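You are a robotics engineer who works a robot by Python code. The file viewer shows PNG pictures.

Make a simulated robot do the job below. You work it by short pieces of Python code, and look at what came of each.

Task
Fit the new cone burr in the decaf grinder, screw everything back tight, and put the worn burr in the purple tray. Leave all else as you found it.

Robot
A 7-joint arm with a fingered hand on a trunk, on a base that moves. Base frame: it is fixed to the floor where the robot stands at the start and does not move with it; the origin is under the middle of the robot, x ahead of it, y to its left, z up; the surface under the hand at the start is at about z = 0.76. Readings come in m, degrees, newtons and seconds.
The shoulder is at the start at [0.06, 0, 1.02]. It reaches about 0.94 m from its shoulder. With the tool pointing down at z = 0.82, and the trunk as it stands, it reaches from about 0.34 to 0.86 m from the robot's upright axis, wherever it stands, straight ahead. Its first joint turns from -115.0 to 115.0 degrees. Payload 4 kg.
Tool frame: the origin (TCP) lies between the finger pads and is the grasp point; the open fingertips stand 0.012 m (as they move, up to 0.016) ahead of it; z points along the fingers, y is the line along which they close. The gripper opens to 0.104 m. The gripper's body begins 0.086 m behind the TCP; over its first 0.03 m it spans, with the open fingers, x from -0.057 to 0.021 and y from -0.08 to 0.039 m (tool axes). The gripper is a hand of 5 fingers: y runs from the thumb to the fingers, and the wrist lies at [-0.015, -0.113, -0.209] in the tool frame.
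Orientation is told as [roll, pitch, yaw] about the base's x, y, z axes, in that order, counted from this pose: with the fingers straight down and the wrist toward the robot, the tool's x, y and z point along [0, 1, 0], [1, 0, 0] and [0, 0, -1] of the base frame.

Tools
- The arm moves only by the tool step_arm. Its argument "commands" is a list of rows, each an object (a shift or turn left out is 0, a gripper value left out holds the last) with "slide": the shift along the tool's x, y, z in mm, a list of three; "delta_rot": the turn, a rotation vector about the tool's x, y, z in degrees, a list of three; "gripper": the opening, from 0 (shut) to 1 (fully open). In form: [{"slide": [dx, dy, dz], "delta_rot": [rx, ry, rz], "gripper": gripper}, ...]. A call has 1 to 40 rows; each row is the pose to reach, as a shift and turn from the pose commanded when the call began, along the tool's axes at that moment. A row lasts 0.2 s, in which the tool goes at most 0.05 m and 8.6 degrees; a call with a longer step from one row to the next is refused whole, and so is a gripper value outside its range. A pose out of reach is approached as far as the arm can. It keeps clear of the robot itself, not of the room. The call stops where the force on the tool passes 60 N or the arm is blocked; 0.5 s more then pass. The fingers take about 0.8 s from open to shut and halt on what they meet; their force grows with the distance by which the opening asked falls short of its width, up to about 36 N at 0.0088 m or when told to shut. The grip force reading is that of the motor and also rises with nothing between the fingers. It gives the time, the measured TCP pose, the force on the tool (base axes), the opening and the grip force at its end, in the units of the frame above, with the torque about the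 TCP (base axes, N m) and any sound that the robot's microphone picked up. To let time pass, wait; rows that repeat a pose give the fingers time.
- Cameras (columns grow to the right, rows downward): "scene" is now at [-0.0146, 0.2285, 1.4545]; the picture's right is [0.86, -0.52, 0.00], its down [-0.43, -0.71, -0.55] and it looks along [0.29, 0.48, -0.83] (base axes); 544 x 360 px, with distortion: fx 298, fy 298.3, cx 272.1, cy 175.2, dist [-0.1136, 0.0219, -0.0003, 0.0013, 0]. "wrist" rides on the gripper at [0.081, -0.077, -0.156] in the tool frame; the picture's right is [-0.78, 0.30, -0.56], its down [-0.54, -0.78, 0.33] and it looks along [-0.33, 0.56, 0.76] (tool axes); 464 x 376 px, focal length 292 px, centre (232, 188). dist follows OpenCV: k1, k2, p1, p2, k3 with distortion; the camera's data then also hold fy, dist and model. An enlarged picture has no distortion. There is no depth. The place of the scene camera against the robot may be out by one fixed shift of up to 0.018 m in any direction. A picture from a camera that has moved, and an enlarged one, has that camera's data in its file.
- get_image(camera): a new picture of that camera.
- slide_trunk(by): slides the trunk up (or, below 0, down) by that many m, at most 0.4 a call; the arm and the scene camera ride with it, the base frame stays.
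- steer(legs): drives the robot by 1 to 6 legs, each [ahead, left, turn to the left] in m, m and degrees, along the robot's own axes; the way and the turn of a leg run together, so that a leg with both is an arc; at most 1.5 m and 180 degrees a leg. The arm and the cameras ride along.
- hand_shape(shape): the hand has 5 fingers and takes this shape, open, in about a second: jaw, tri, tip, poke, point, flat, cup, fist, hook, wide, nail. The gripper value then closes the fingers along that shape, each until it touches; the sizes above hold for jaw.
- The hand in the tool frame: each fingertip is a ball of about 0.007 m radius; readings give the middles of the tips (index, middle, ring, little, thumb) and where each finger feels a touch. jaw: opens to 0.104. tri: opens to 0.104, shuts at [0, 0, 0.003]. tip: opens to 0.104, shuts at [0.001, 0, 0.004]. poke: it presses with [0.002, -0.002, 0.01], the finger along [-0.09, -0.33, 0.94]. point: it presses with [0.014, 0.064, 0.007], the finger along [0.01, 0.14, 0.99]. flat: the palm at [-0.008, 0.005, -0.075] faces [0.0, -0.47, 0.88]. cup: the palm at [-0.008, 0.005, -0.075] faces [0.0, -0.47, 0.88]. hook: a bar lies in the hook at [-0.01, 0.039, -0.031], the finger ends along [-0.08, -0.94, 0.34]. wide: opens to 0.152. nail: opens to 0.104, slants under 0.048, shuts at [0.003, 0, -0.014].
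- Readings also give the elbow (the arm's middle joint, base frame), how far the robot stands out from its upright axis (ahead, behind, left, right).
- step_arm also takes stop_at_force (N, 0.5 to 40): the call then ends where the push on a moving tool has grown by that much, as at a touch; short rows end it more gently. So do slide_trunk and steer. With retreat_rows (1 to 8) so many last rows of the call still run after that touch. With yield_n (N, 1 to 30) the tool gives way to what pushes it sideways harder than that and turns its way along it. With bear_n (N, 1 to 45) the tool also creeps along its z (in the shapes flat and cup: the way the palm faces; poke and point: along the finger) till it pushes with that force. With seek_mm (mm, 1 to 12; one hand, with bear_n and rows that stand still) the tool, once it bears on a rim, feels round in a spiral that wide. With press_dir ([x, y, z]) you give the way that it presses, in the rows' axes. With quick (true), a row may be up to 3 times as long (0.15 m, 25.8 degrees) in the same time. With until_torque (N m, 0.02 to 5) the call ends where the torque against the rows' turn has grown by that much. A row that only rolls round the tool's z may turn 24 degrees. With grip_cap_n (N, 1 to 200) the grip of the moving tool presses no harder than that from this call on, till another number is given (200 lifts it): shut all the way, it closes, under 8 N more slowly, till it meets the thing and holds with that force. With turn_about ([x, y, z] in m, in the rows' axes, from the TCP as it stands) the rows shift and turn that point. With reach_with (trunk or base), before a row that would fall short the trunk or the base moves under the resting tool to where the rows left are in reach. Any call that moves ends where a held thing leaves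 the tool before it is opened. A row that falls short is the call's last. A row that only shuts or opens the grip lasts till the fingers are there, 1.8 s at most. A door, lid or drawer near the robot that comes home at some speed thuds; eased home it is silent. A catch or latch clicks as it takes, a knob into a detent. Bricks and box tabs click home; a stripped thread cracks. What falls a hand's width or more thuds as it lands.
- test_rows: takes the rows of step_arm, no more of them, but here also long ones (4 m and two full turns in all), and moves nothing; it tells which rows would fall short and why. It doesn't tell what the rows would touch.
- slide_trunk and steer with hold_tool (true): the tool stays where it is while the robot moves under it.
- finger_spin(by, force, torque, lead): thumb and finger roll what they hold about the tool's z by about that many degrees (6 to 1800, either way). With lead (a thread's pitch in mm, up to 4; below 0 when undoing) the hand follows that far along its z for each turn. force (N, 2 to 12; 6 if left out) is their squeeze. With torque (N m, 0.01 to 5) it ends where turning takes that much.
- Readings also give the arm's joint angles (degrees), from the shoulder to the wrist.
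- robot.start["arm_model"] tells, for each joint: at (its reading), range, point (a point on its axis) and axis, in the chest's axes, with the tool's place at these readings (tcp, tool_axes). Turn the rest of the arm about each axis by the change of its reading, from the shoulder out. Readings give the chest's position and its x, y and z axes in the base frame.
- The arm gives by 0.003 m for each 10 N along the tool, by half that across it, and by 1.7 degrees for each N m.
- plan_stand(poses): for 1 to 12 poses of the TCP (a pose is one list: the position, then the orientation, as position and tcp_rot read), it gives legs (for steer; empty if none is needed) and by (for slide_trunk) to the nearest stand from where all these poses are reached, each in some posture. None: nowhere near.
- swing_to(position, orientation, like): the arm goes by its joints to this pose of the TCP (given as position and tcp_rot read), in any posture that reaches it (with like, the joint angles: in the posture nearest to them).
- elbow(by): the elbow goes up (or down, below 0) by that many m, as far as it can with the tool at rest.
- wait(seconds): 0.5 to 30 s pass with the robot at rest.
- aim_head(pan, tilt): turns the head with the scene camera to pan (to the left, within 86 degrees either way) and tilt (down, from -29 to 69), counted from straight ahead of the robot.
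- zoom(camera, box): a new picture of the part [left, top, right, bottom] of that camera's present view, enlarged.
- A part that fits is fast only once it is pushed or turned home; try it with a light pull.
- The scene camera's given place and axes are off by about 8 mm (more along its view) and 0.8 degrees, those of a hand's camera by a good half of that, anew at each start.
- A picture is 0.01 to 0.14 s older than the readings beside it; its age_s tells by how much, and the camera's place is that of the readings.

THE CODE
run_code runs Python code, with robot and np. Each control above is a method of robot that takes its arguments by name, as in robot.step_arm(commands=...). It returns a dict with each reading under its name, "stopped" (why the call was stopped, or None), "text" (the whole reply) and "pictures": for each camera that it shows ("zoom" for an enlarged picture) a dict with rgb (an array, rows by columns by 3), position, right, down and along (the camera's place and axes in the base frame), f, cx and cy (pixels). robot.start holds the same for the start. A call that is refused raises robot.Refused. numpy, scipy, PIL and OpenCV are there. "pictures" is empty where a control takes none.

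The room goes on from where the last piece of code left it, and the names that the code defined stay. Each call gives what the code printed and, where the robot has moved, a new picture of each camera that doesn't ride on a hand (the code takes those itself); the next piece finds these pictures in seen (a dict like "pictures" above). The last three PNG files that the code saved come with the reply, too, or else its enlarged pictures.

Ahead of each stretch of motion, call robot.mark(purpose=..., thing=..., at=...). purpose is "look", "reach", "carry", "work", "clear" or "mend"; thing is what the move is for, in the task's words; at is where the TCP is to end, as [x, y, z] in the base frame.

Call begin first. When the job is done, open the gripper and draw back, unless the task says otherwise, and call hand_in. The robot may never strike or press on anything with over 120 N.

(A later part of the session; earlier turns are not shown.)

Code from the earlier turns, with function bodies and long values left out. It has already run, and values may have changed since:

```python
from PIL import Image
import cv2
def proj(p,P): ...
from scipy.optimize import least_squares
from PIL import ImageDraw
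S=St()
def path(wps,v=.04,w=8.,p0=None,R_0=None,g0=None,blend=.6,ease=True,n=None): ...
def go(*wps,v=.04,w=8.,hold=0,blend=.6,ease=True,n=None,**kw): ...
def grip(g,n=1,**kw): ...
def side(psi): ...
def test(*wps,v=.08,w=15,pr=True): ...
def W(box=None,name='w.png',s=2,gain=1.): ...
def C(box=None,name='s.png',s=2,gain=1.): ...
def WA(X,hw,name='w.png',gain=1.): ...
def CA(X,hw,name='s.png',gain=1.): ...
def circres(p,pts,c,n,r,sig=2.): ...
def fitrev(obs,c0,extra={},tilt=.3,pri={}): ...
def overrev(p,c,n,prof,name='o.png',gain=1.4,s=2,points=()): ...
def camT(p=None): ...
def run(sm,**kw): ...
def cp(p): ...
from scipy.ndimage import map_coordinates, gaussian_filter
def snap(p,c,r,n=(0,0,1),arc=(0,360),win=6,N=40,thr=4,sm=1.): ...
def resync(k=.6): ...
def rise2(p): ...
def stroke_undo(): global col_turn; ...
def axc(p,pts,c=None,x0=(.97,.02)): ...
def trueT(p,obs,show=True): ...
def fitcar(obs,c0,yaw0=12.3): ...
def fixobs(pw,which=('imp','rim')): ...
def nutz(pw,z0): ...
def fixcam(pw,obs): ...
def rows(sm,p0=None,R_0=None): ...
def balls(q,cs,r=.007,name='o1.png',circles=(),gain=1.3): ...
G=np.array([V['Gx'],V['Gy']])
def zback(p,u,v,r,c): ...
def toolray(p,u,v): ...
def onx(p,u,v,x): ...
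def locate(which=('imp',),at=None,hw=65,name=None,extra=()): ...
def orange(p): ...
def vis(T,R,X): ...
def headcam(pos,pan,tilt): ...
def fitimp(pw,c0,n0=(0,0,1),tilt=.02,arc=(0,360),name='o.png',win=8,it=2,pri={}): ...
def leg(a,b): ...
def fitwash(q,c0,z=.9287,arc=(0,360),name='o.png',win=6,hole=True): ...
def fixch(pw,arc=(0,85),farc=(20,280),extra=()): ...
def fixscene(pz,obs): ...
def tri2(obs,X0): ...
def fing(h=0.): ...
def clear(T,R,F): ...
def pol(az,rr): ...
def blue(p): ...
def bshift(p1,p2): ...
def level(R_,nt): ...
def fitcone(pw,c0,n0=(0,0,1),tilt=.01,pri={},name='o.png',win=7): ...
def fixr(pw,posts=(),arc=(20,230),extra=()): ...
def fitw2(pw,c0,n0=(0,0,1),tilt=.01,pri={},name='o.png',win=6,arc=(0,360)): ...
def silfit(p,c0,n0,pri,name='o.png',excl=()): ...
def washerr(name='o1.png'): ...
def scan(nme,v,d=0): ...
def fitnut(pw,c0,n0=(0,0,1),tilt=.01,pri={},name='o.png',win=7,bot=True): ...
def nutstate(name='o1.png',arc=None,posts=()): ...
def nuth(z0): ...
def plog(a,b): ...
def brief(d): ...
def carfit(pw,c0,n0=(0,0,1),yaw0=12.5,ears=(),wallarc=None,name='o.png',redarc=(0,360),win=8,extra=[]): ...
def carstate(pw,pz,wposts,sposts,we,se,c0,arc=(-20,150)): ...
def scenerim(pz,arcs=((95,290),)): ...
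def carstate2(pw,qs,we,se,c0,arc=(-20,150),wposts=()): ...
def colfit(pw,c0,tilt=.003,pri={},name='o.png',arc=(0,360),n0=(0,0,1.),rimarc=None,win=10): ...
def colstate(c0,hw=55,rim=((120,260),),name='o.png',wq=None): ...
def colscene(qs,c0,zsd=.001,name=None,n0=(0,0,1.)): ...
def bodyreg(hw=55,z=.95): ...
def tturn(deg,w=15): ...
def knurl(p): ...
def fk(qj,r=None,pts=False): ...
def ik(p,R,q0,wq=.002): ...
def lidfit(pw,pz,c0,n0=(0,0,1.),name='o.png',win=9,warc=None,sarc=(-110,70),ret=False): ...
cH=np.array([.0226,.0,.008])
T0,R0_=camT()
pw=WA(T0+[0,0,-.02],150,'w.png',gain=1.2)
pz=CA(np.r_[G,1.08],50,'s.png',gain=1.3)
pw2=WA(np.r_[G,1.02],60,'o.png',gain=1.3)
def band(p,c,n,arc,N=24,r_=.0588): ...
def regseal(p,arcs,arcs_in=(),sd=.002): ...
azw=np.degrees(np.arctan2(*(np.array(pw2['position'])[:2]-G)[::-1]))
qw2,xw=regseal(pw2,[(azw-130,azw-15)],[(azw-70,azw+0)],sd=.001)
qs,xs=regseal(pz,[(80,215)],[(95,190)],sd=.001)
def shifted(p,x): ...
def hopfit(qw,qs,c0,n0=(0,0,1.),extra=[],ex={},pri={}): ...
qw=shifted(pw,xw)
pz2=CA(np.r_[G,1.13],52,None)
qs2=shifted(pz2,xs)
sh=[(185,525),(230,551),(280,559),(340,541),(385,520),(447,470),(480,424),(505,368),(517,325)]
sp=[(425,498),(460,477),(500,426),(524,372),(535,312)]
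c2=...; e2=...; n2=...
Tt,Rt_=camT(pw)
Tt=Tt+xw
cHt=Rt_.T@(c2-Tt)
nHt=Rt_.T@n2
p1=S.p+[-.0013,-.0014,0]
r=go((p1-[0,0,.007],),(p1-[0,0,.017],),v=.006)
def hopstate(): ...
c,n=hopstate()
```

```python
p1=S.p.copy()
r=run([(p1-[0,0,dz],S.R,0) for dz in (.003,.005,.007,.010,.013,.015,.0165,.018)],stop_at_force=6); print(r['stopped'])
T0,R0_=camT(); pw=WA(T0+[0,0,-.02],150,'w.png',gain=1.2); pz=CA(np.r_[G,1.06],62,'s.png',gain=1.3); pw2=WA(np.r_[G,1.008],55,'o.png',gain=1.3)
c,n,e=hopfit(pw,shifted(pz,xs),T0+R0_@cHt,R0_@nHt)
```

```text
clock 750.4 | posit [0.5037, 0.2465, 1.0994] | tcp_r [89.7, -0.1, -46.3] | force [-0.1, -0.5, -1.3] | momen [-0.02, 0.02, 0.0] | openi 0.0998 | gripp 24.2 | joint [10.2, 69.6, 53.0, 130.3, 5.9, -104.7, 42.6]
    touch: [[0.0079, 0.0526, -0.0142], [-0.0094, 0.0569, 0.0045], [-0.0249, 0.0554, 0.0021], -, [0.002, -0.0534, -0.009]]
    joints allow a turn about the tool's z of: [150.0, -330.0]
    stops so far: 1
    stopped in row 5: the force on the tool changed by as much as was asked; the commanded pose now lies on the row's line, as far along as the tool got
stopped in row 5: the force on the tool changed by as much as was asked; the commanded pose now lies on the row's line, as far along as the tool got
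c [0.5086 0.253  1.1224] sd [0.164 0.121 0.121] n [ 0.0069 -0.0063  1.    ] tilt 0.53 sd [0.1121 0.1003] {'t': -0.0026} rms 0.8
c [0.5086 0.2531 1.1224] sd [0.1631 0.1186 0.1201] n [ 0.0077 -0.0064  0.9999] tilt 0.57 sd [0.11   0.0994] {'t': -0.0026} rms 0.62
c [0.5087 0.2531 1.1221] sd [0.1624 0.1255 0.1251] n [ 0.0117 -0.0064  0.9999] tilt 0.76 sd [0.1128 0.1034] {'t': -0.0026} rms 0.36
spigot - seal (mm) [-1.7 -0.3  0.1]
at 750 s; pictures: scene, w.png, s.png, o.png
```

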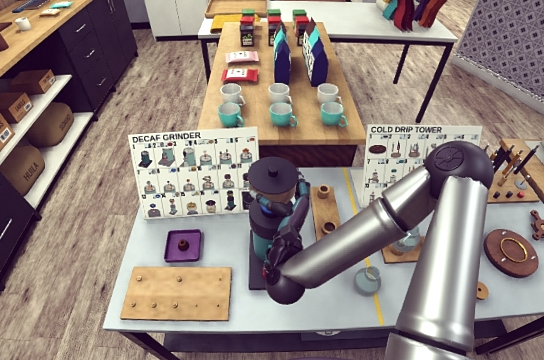

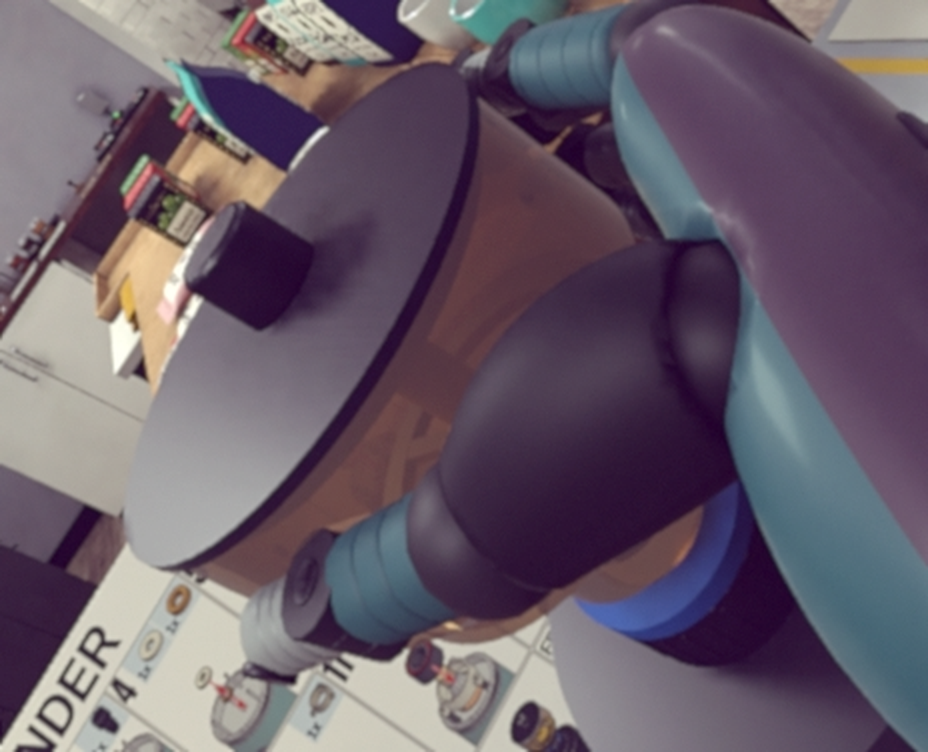

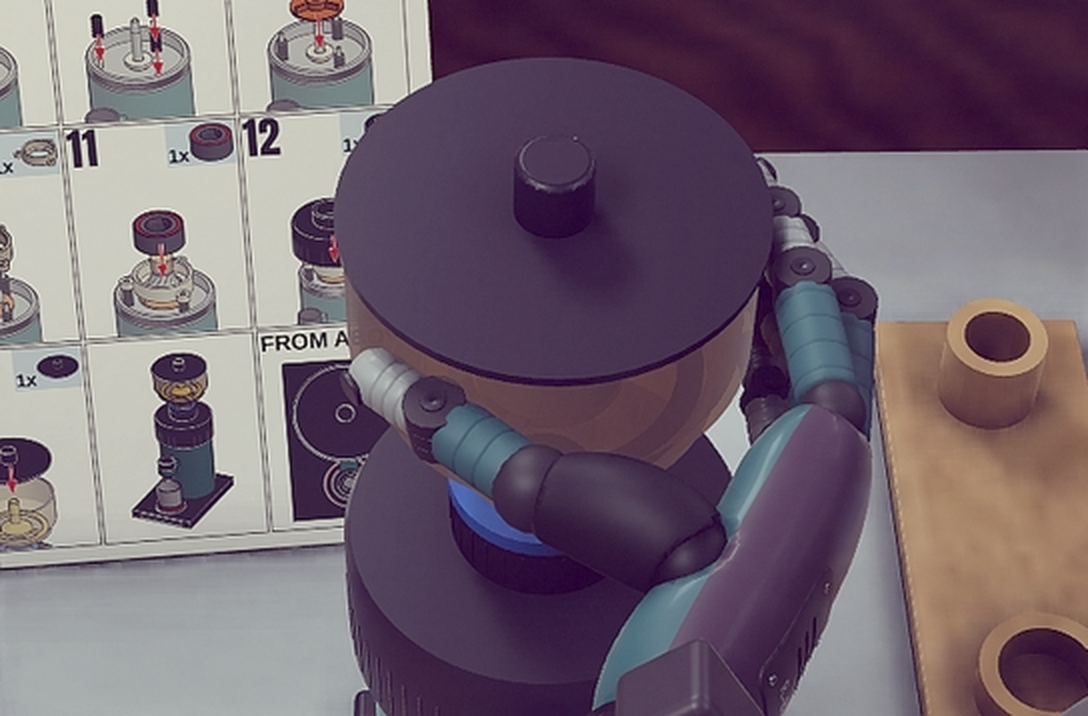

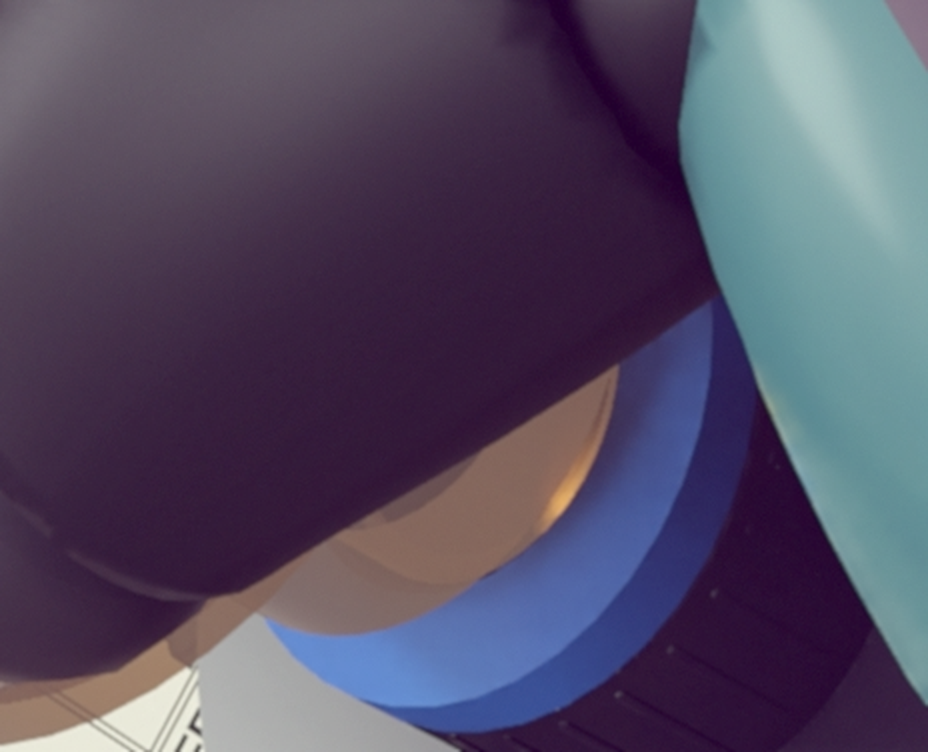

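```python
qw2,xw=regseal(pw2,[(azw-90,azw+45)],sd=.001); qs,xs=regseal(pz,[(115,200)],sd=.001)
qw=shifted(pw,xw); c,n,e=hopfit(qw,qs,c,n)
sp_=snap(qw2,c-.1148*n,.0181,n=n,arc=(azw-15,azw+30),win=5,N=12); sh_=snap(qw2,c-.1037*n,.0265,n=n,arc=(azw-75,azw-25),win=6,N=14)
print(sp_.round(0).tolist(),sh_.round(0).tolist())
c2,n2,e2=hopfit(qw,qs,c,n,extra=[('c',qw2,sh_,-.1037,.0265,1.5),('c',qw2,sp_,-.1148,.0181,1.5)])
overrev(qw2,c2,n2,[(-.1037,.0265),(-.1148,.0181)],name='o.png')
im=Image.open('o.png'); d=ImageDraw.Draw(im); t=np.linspace(0,2*np.pi,72)
for r_ in (.0191,.0289):
    for u,v in (proj(cp(qw2),np.c_[G[0]+r_*np.cos(t),G[1]+r_*np.sin(t),0*t+1.008])+.5)*2-.5: d.ellipse([u-1,v-1,u+1,v+1],fill='yellow')
im.save('o.png'); print(S.p,T0+xw)
```

```text
cam shift [ 0.0992 -0.8982 -0.8507] 0.6
cam shift [-0.4321 -1.3184 -0.4345] 1.18
c [0.5095 0.2522 1.1214] sd [0.167  0.1227 0.1269] n [ 0.0037 -0.0075  1.    ] tilt 0.48 sd [0.1176 0.1031] {'t': -0.0027} rms 1.02
c [0.5096 0.2522 1.1212] sd [0.1661 0.1204 0.1209] n [ 0.0043 -0.006   1.    ] tilt 0.42 sd [0.1128 0.099 ] {'t': -0.0026} rms 0.67
c [0.5096 0.2522 1.121 ] sd [0.166  0.1301 0.1317] n [ 0.0075 -0.0054  1.    ] tilt 0.53 sd [0.1192 0.108 ] {'t': -0.0026} rms 0.41
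spigot - seal (mm) [-0.2 -1.3 -1. ]
[[572.0, 498.0], [580.0, 486.0], [587.0, 473.0], [594.0, 460.0], [637.0, 351.0]] [[316.0, 633.0], [331.0, 635.0], [347.0, 635.0], [363.0, 633.0], [379.0, 630.0], [396.0, 625.0], [412.0, 619.0], [428.0, 611.0], [445.0, 603.0], [461.0, 593.0], [476.0, 581.0], [492.0, 569.0], [511.0, 559.0]]
c [0.5093 0.2525 1.1213] sd [0.1489 0.0939 0.1225] n [ 0.0065 -0.0121  0.9999] tilt 0.79 sd [0.0651 0.0525] {'t': -0.0026} rms 1.18
c [0.5094 0.2525 1.1212] sd [0.1465 0.0941 0.1202] n [ 0.0071 -0.0121  0.9999] tilt 0.8 sd [0.0651 0.052 ] {'t': -0.0027} rms 1.09
c [0.5097 0.2525 1.121 ] sd [0.1471 0.0945 0.1212] n [ 0.0081 -0.012   0.9999] tilt 0.83 sd [0.0654 0.0524] {'t': -0.0026} rms 1.0
spigot - seal (mm) [-0.2 -0.2 -1. ]
[0.5019 0.2472 1.0994] [0.5019 0.2465 1.0974]
at 750 s; pictures: o.png
```

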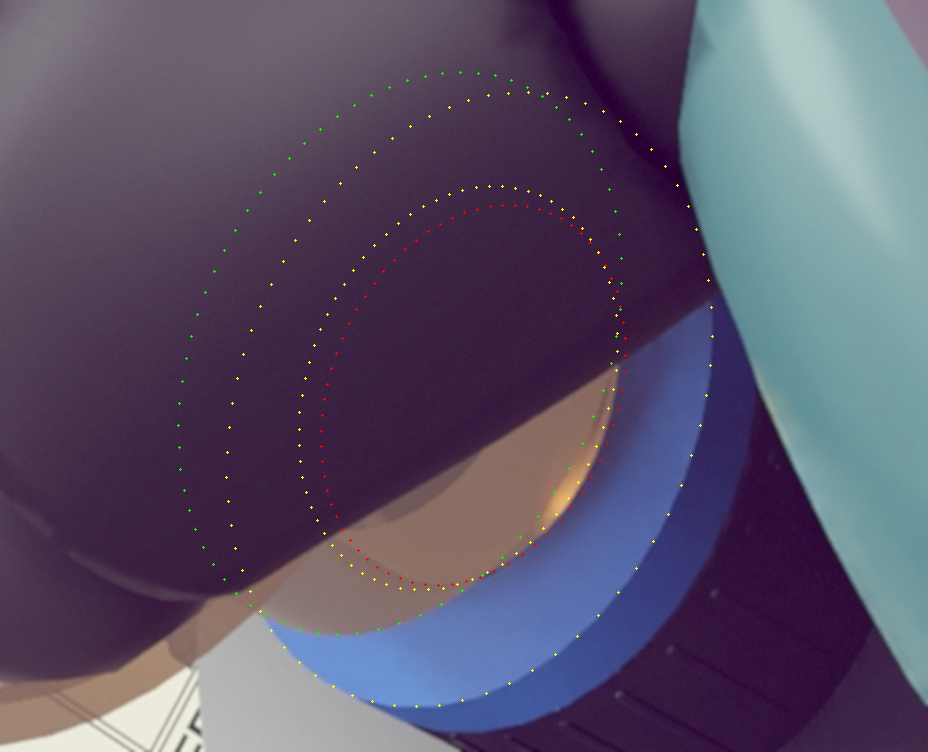

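```python
robot.mark(purpose='work',thing='hopper (seat in seal)',at=[.503,.248,1.089])
p1=S.p.copy(); dxy=np.array([.0007,.0012,0])
r=run([(p1+dxy*.5+[0,0,.0008],S.R,0),(p1+dxy+[0,0,.0008],S.R,0)]+[(p1+dxy-[0,0,dz],S.R,0) for dz in (.0005,.002,.004,.007,.009,.0105,.012)],stop_at_force=5); print(r['stopped'])
T0,R0_=camT(); pw=WA(T0+[0,0,-.02],150,'w.png',gain=1.2); pz=CA(np.r_[G,1.06],62,'s.png',gain=1.3); pw2=WA(np.r_[G,1.008],55,'o.png',gain=1.3)
qw2,xw=regseal(pw2,[(azw-70,azw+45)],sd=.001)
c,n,e=hopfit(shifted(pw,xw),shifted(pz,np.array([-.0005,-.0003,-.0004])),T0+R0_@cHt,R0_@nHt)
```

```text
clock 753.0 | posit [0.503, 0.2478, 1.0884] | tcp_r [89.7, -0.2, -46.3] | force [-0.2, -0.2, 0.6] | momen [-0.02, -0.02, 0.01] | openi 0.0998 | gripp 23.5 | joint [9.2, 71.1, 51.5, 129.4, 4.8, -105.4, 43.1]
    touch: [[0.0084, 0.0521, -0.0139], [-0.0104, 0.057, 0.0051], [-0.0259, 0.0555, 0.0014], -, [0.0021, -0.0533, -0.0093]]
    joints allow a turn about the tool's z of: [150.0, -330.0]
    stops so far: 1
    stopped in row 9: the force on the tool changed by as much as was asked; the commanded pose now lies on the row's line, as far along as the tool got
stopped in row 9: the force on the tool changed by as much as was asked; the commanded pose now lies on the row's line, as far along as the tool got
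cam shift [-0.2898 -0.3143 -0.3561] 0.17
c [0.5107 0.2546 1.1108] sd [0.1639 0.12   0.1299] n [-0.002 -0.005  1.   ] tilt 0.31 sd [0.1177 0.1073] {'t': -0.0027} rms 0.99
c [0.5108 0.2547 1.1106] sd [0.1626 0.1159 0.1212] n [ 0.0009 -0.0056  1.    ] tilt 0.32 sd [0.1131 0.098 ] {'t': -0.0027} rms 0.77
c [0.5108 0.2547 1.1105] sd [0.1609 0.1144 0.1194] n [ 0.0036 -0.0045  1.    ] tilt 0.33 sd [0.1097 0.0977] {'t': -0.0027} rms 0.59
spigot - seal (mm) [  1.4   1.  -11.5]
at 753 s; pictures: scene, w.png, s.png, o.png
```

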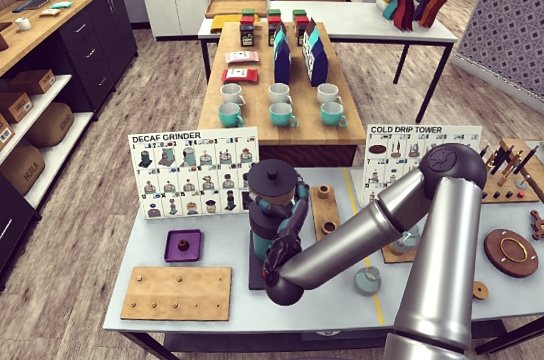

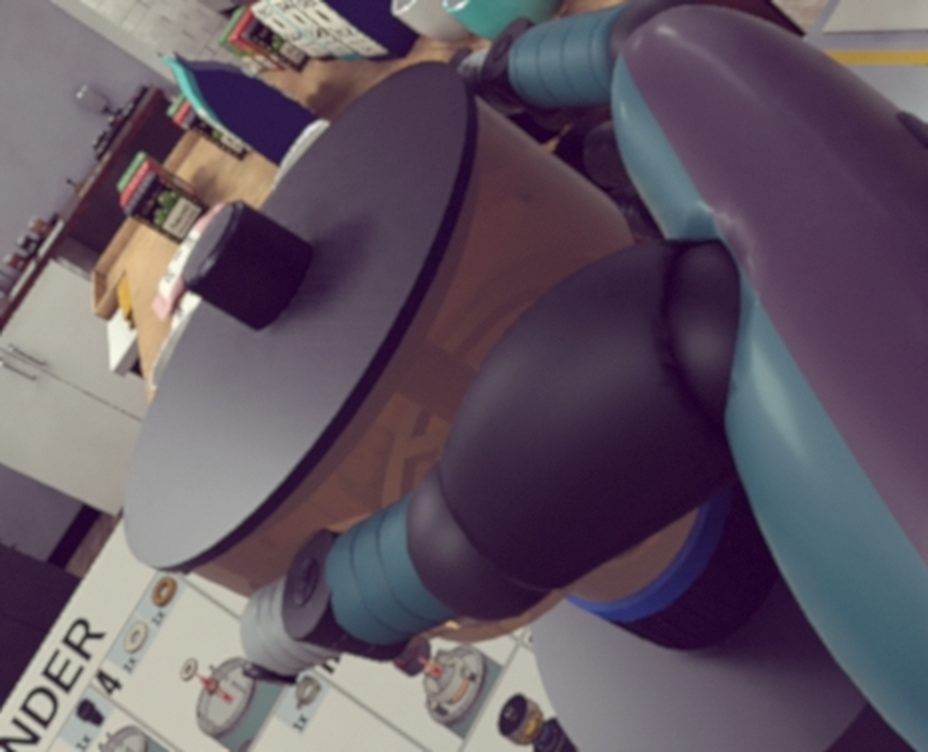

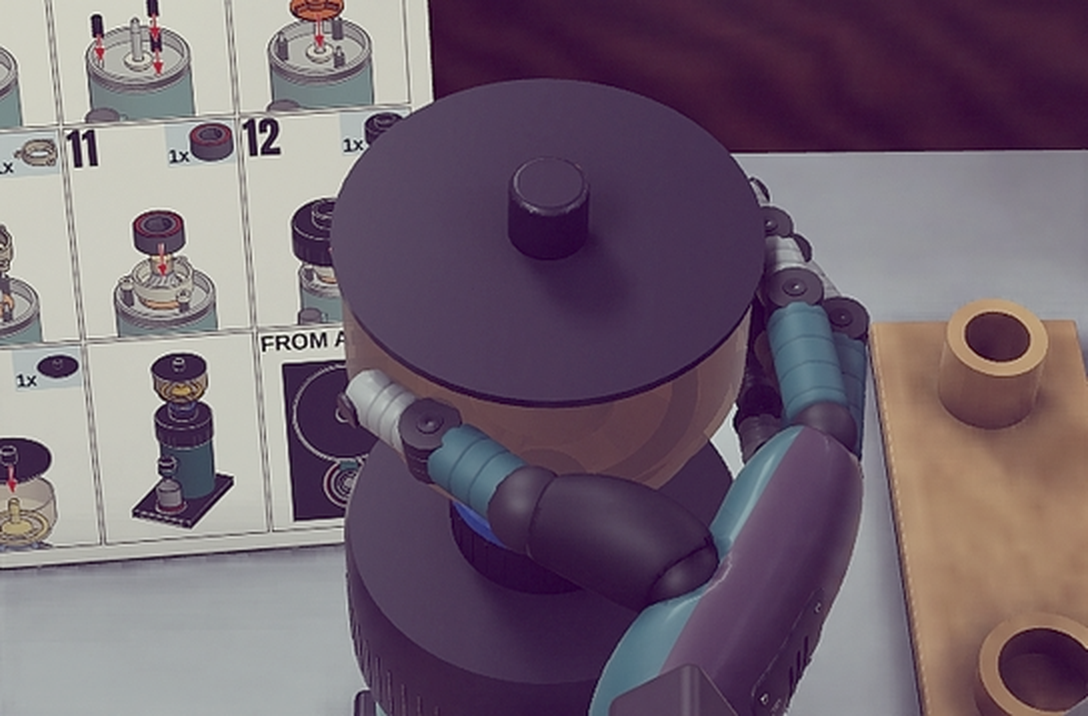

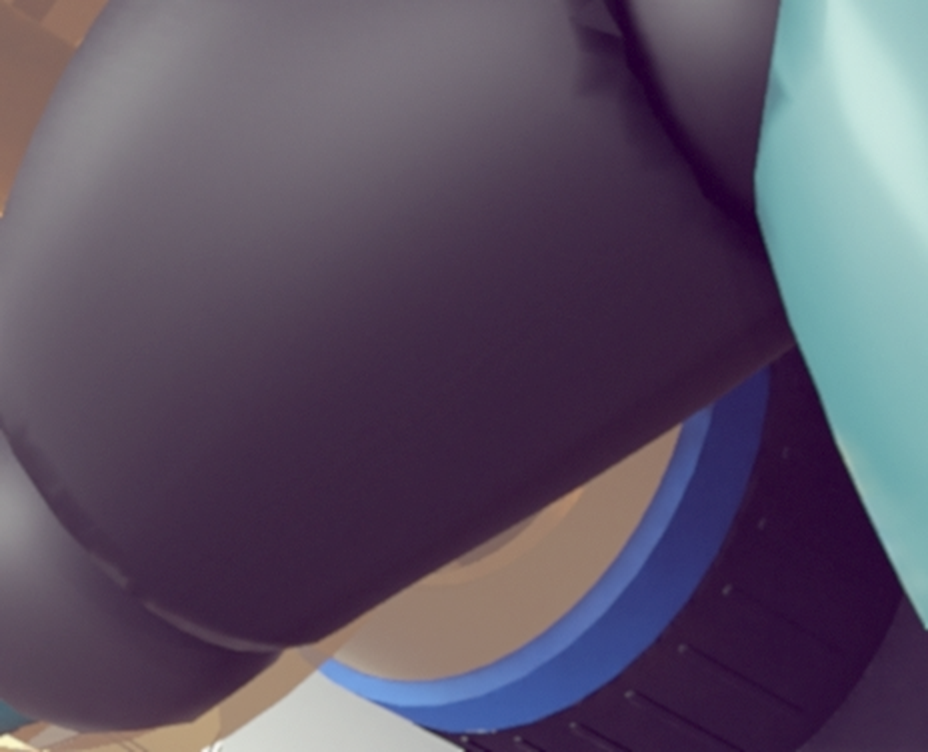

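```python
resync(.8); p0=S.p.copy(); zt=S.R[:,2]; yt=S.R[:,1]
wps=[(p0-.04*zt+[0,0,.002],S.R,1.),(p0-.078*zt+.012*yt+[0,0,.008],S.R,1.),(p0-.085*zt+.09*yt+[0,0,.02],side(40),1.),((.52,.03,1.12),side(25),1.)]
sm,t=test(*wps,v=.03,w=8)
hp=np.array([[0,-.0835,-.015],[0,-.06,-.035],[0,-.03,-.07],[0,.083,-.014],[0,.07,-.045],[0,.02,-.075]])
print([round(float(np.linalg.norm((p_+hp@R_.T)[:,:2]-G,axis=1).min()-.0588-.008),3) for p_,R_,g_ in path(wps,.025,6)])
assert 'every row' in t
robot.mark(purpose='clear',thing='hopper',at=[.52,.03,1.12])
r=grip(1.); print(r['touch'] if 'touch' in r else '')
r=go(*wps,v=.025,w=6); assert not r['stopped']
pz=CA(np.r_[G,.97],85,'s.png',gain=1.2); pw=W(None,'w.png')
```

```text
resync d(mm) [ 0.4287 -0.2111 -0.649 ] rot [-0.29  0.22 -0.29]
9 every row is in reach

[0.016, 0.033, 0.046, 0.05, 0.043, 0.037, 0.038, 0.047, 0.06, 0.075, 0.087, 0.093]
clock 754.2 | posit [0.5032, 0.2494, 1.088] | tcp_r [89.8, -0.1, -46.3] | force [0.7, 0.4, 0.0] | momen [0.03, 0.0, 0.02] | openi 0.1518 | gripp 0.1 | joint [9.1, 71.2, 51.5, 129.3, 4.7, -105.4, 43.2]
    mean force: [-0.1, -0.31, 0.35]
    joints allow a turn about the tool's z of: [150.0, -330.0]
    stops so far: 1

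clock 757.1 | posit [0.5216, 0.0298, 1.1187] | tcp_r [89.9, 0.3, -64.7] | force [-0.4, -0.1, -0.3] | momen [0.03, 0.02, 0.02] | openi 0.1518 | gripp 0.1 | joint [36.7, 57.4, 46.1, 140.4, 3.8, -100.4, 53.4]
    joints allow a turn about the tool's z of: [330.0, -280.0]
    stops so far: 1
at 757 s; pictures: scene, s.png, w.png
```

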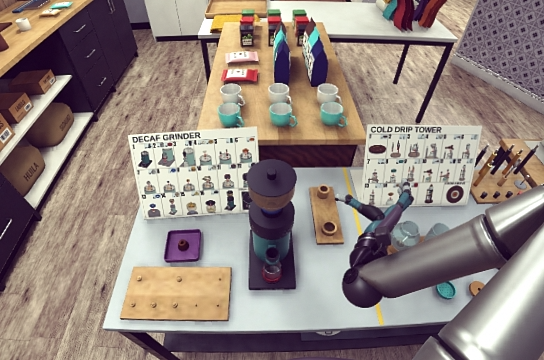

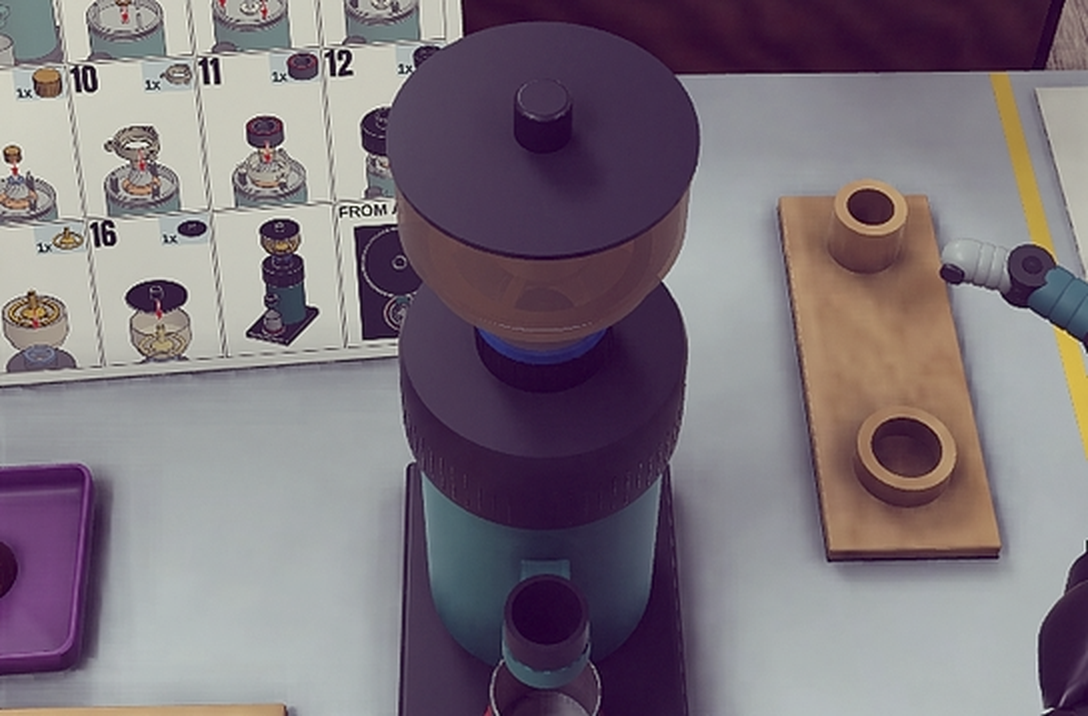

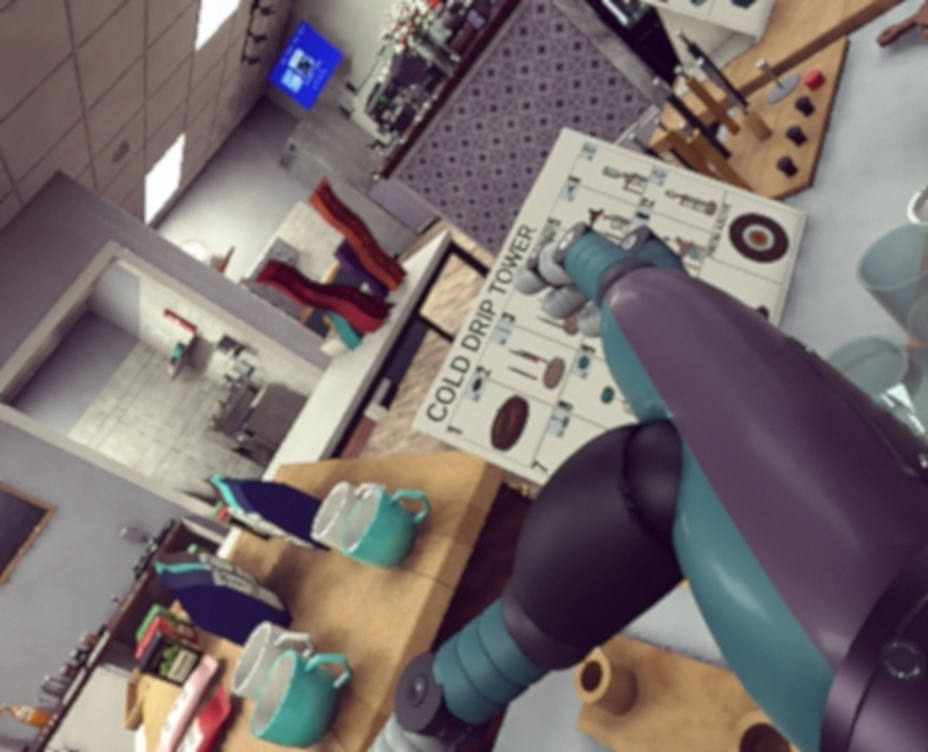

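```python
pz=CA(np.r_[G,1.09],50,None); c=np.r_[G,1.1115]; n=np.array([0,0,1.])
for w in (6,3):
    ts,bs=band(pz,c,n,(135,245))
    c,n,e=fitrev([('c',pz,ts,0,.0588),('c',pz,bs,-.0027,.0588),('c',pz,snap(pz,c,.0588,n=n,win=w,N=30,arc=(-75,95)),0,.0588,3)],c,tilt=.1,pri={'x':(G[0],.0007)})
rise2.h=.9308; print('collar rise',rise2(CA(np.r_[G,.96],60,None)))
C([110,150,400,341],'s.png')
CA([.461,.538,.775],25,'w.png',gain=1.3)
Image.fromarray(np.asarray(robot.start['pictures']['scene']['rgb'])).resize((1088,720),Image.LANCZOS).save('o.png')
```

```text
c [0.5091 0.2555 1.1123] sd [0.6296 0.1732 0.7298] n [ 0.0002 -0.001   1.    ] tilt 0.06 sd [0.2302 0.1884] {} rms 0.2
c [0.5091 0.2555 1.1123] sd [0.6233 0.1752 0.7241] n [ 0.0006 -0.0008  1.    ] tilt 0.06 sd [0.2317 0.1893] {} rms 0.15
collar rise -0.028288046192506577
at 757 s; pictures: s.png, w.png, o.png
```

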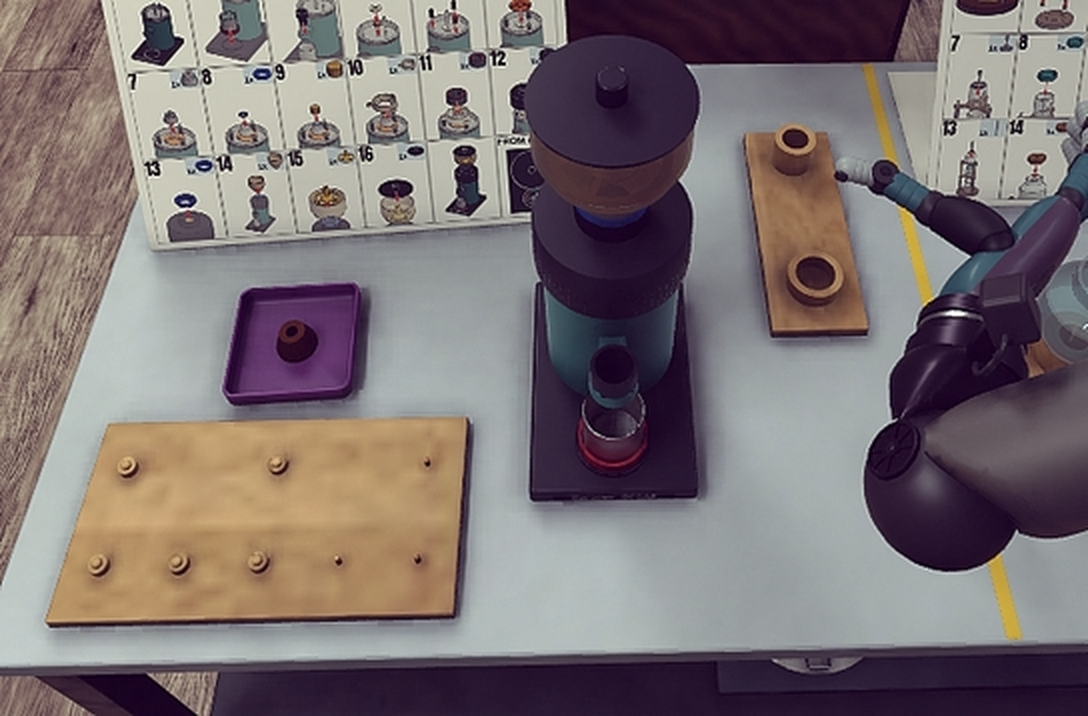

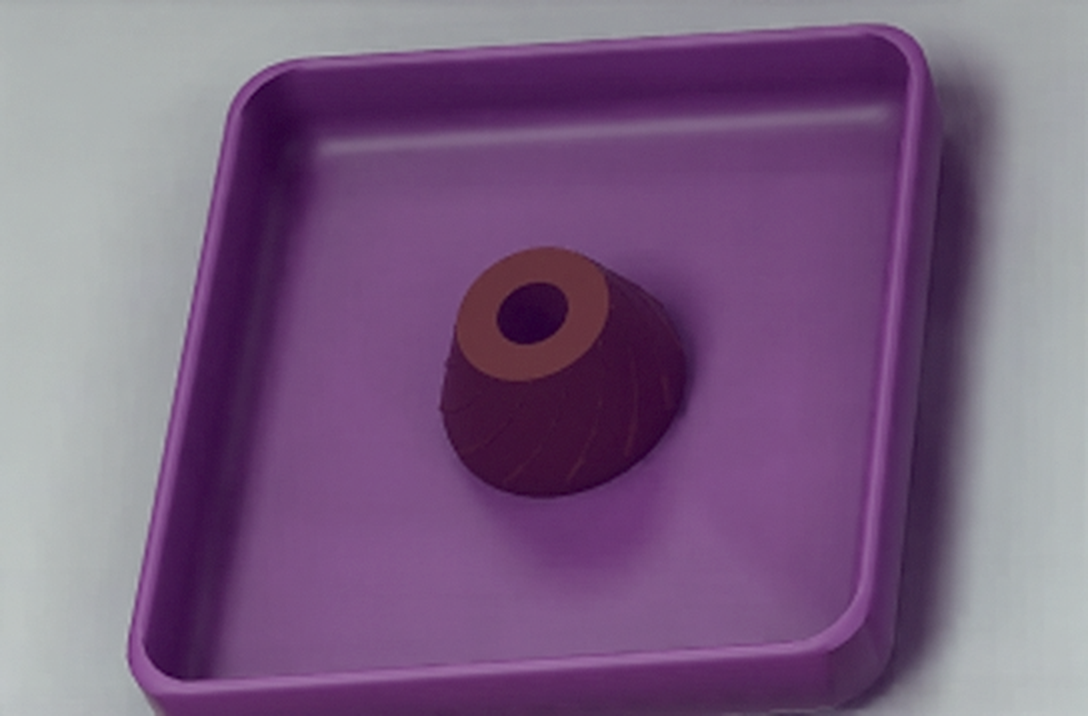

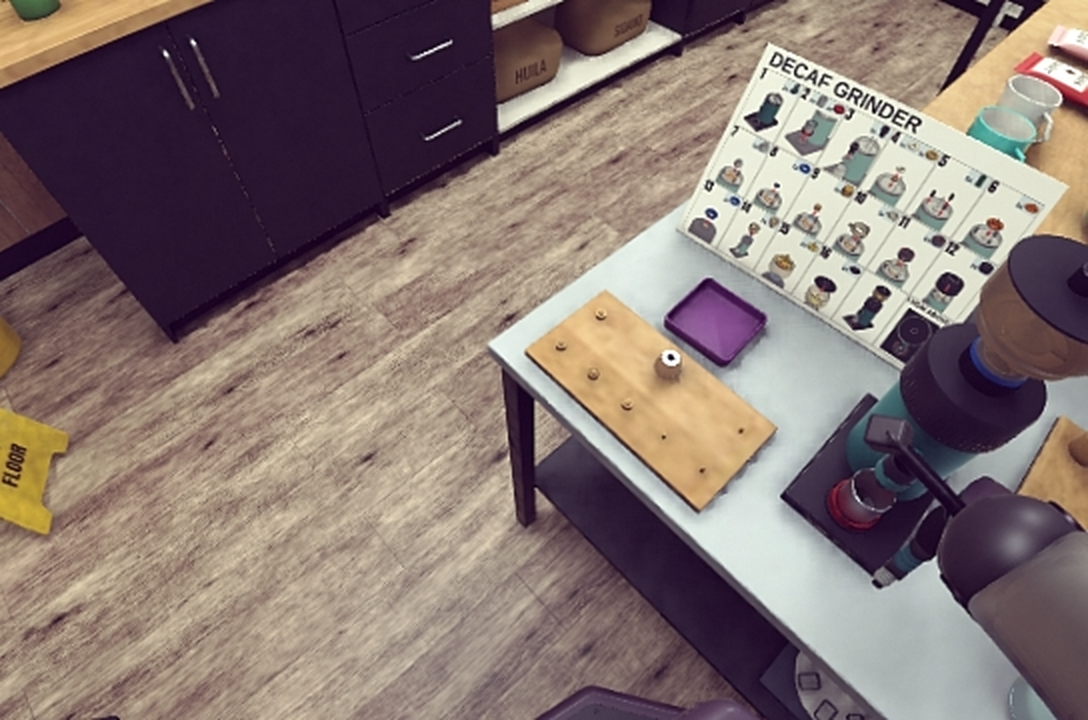

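Request:
hand_in()

```text
Handed in.
```

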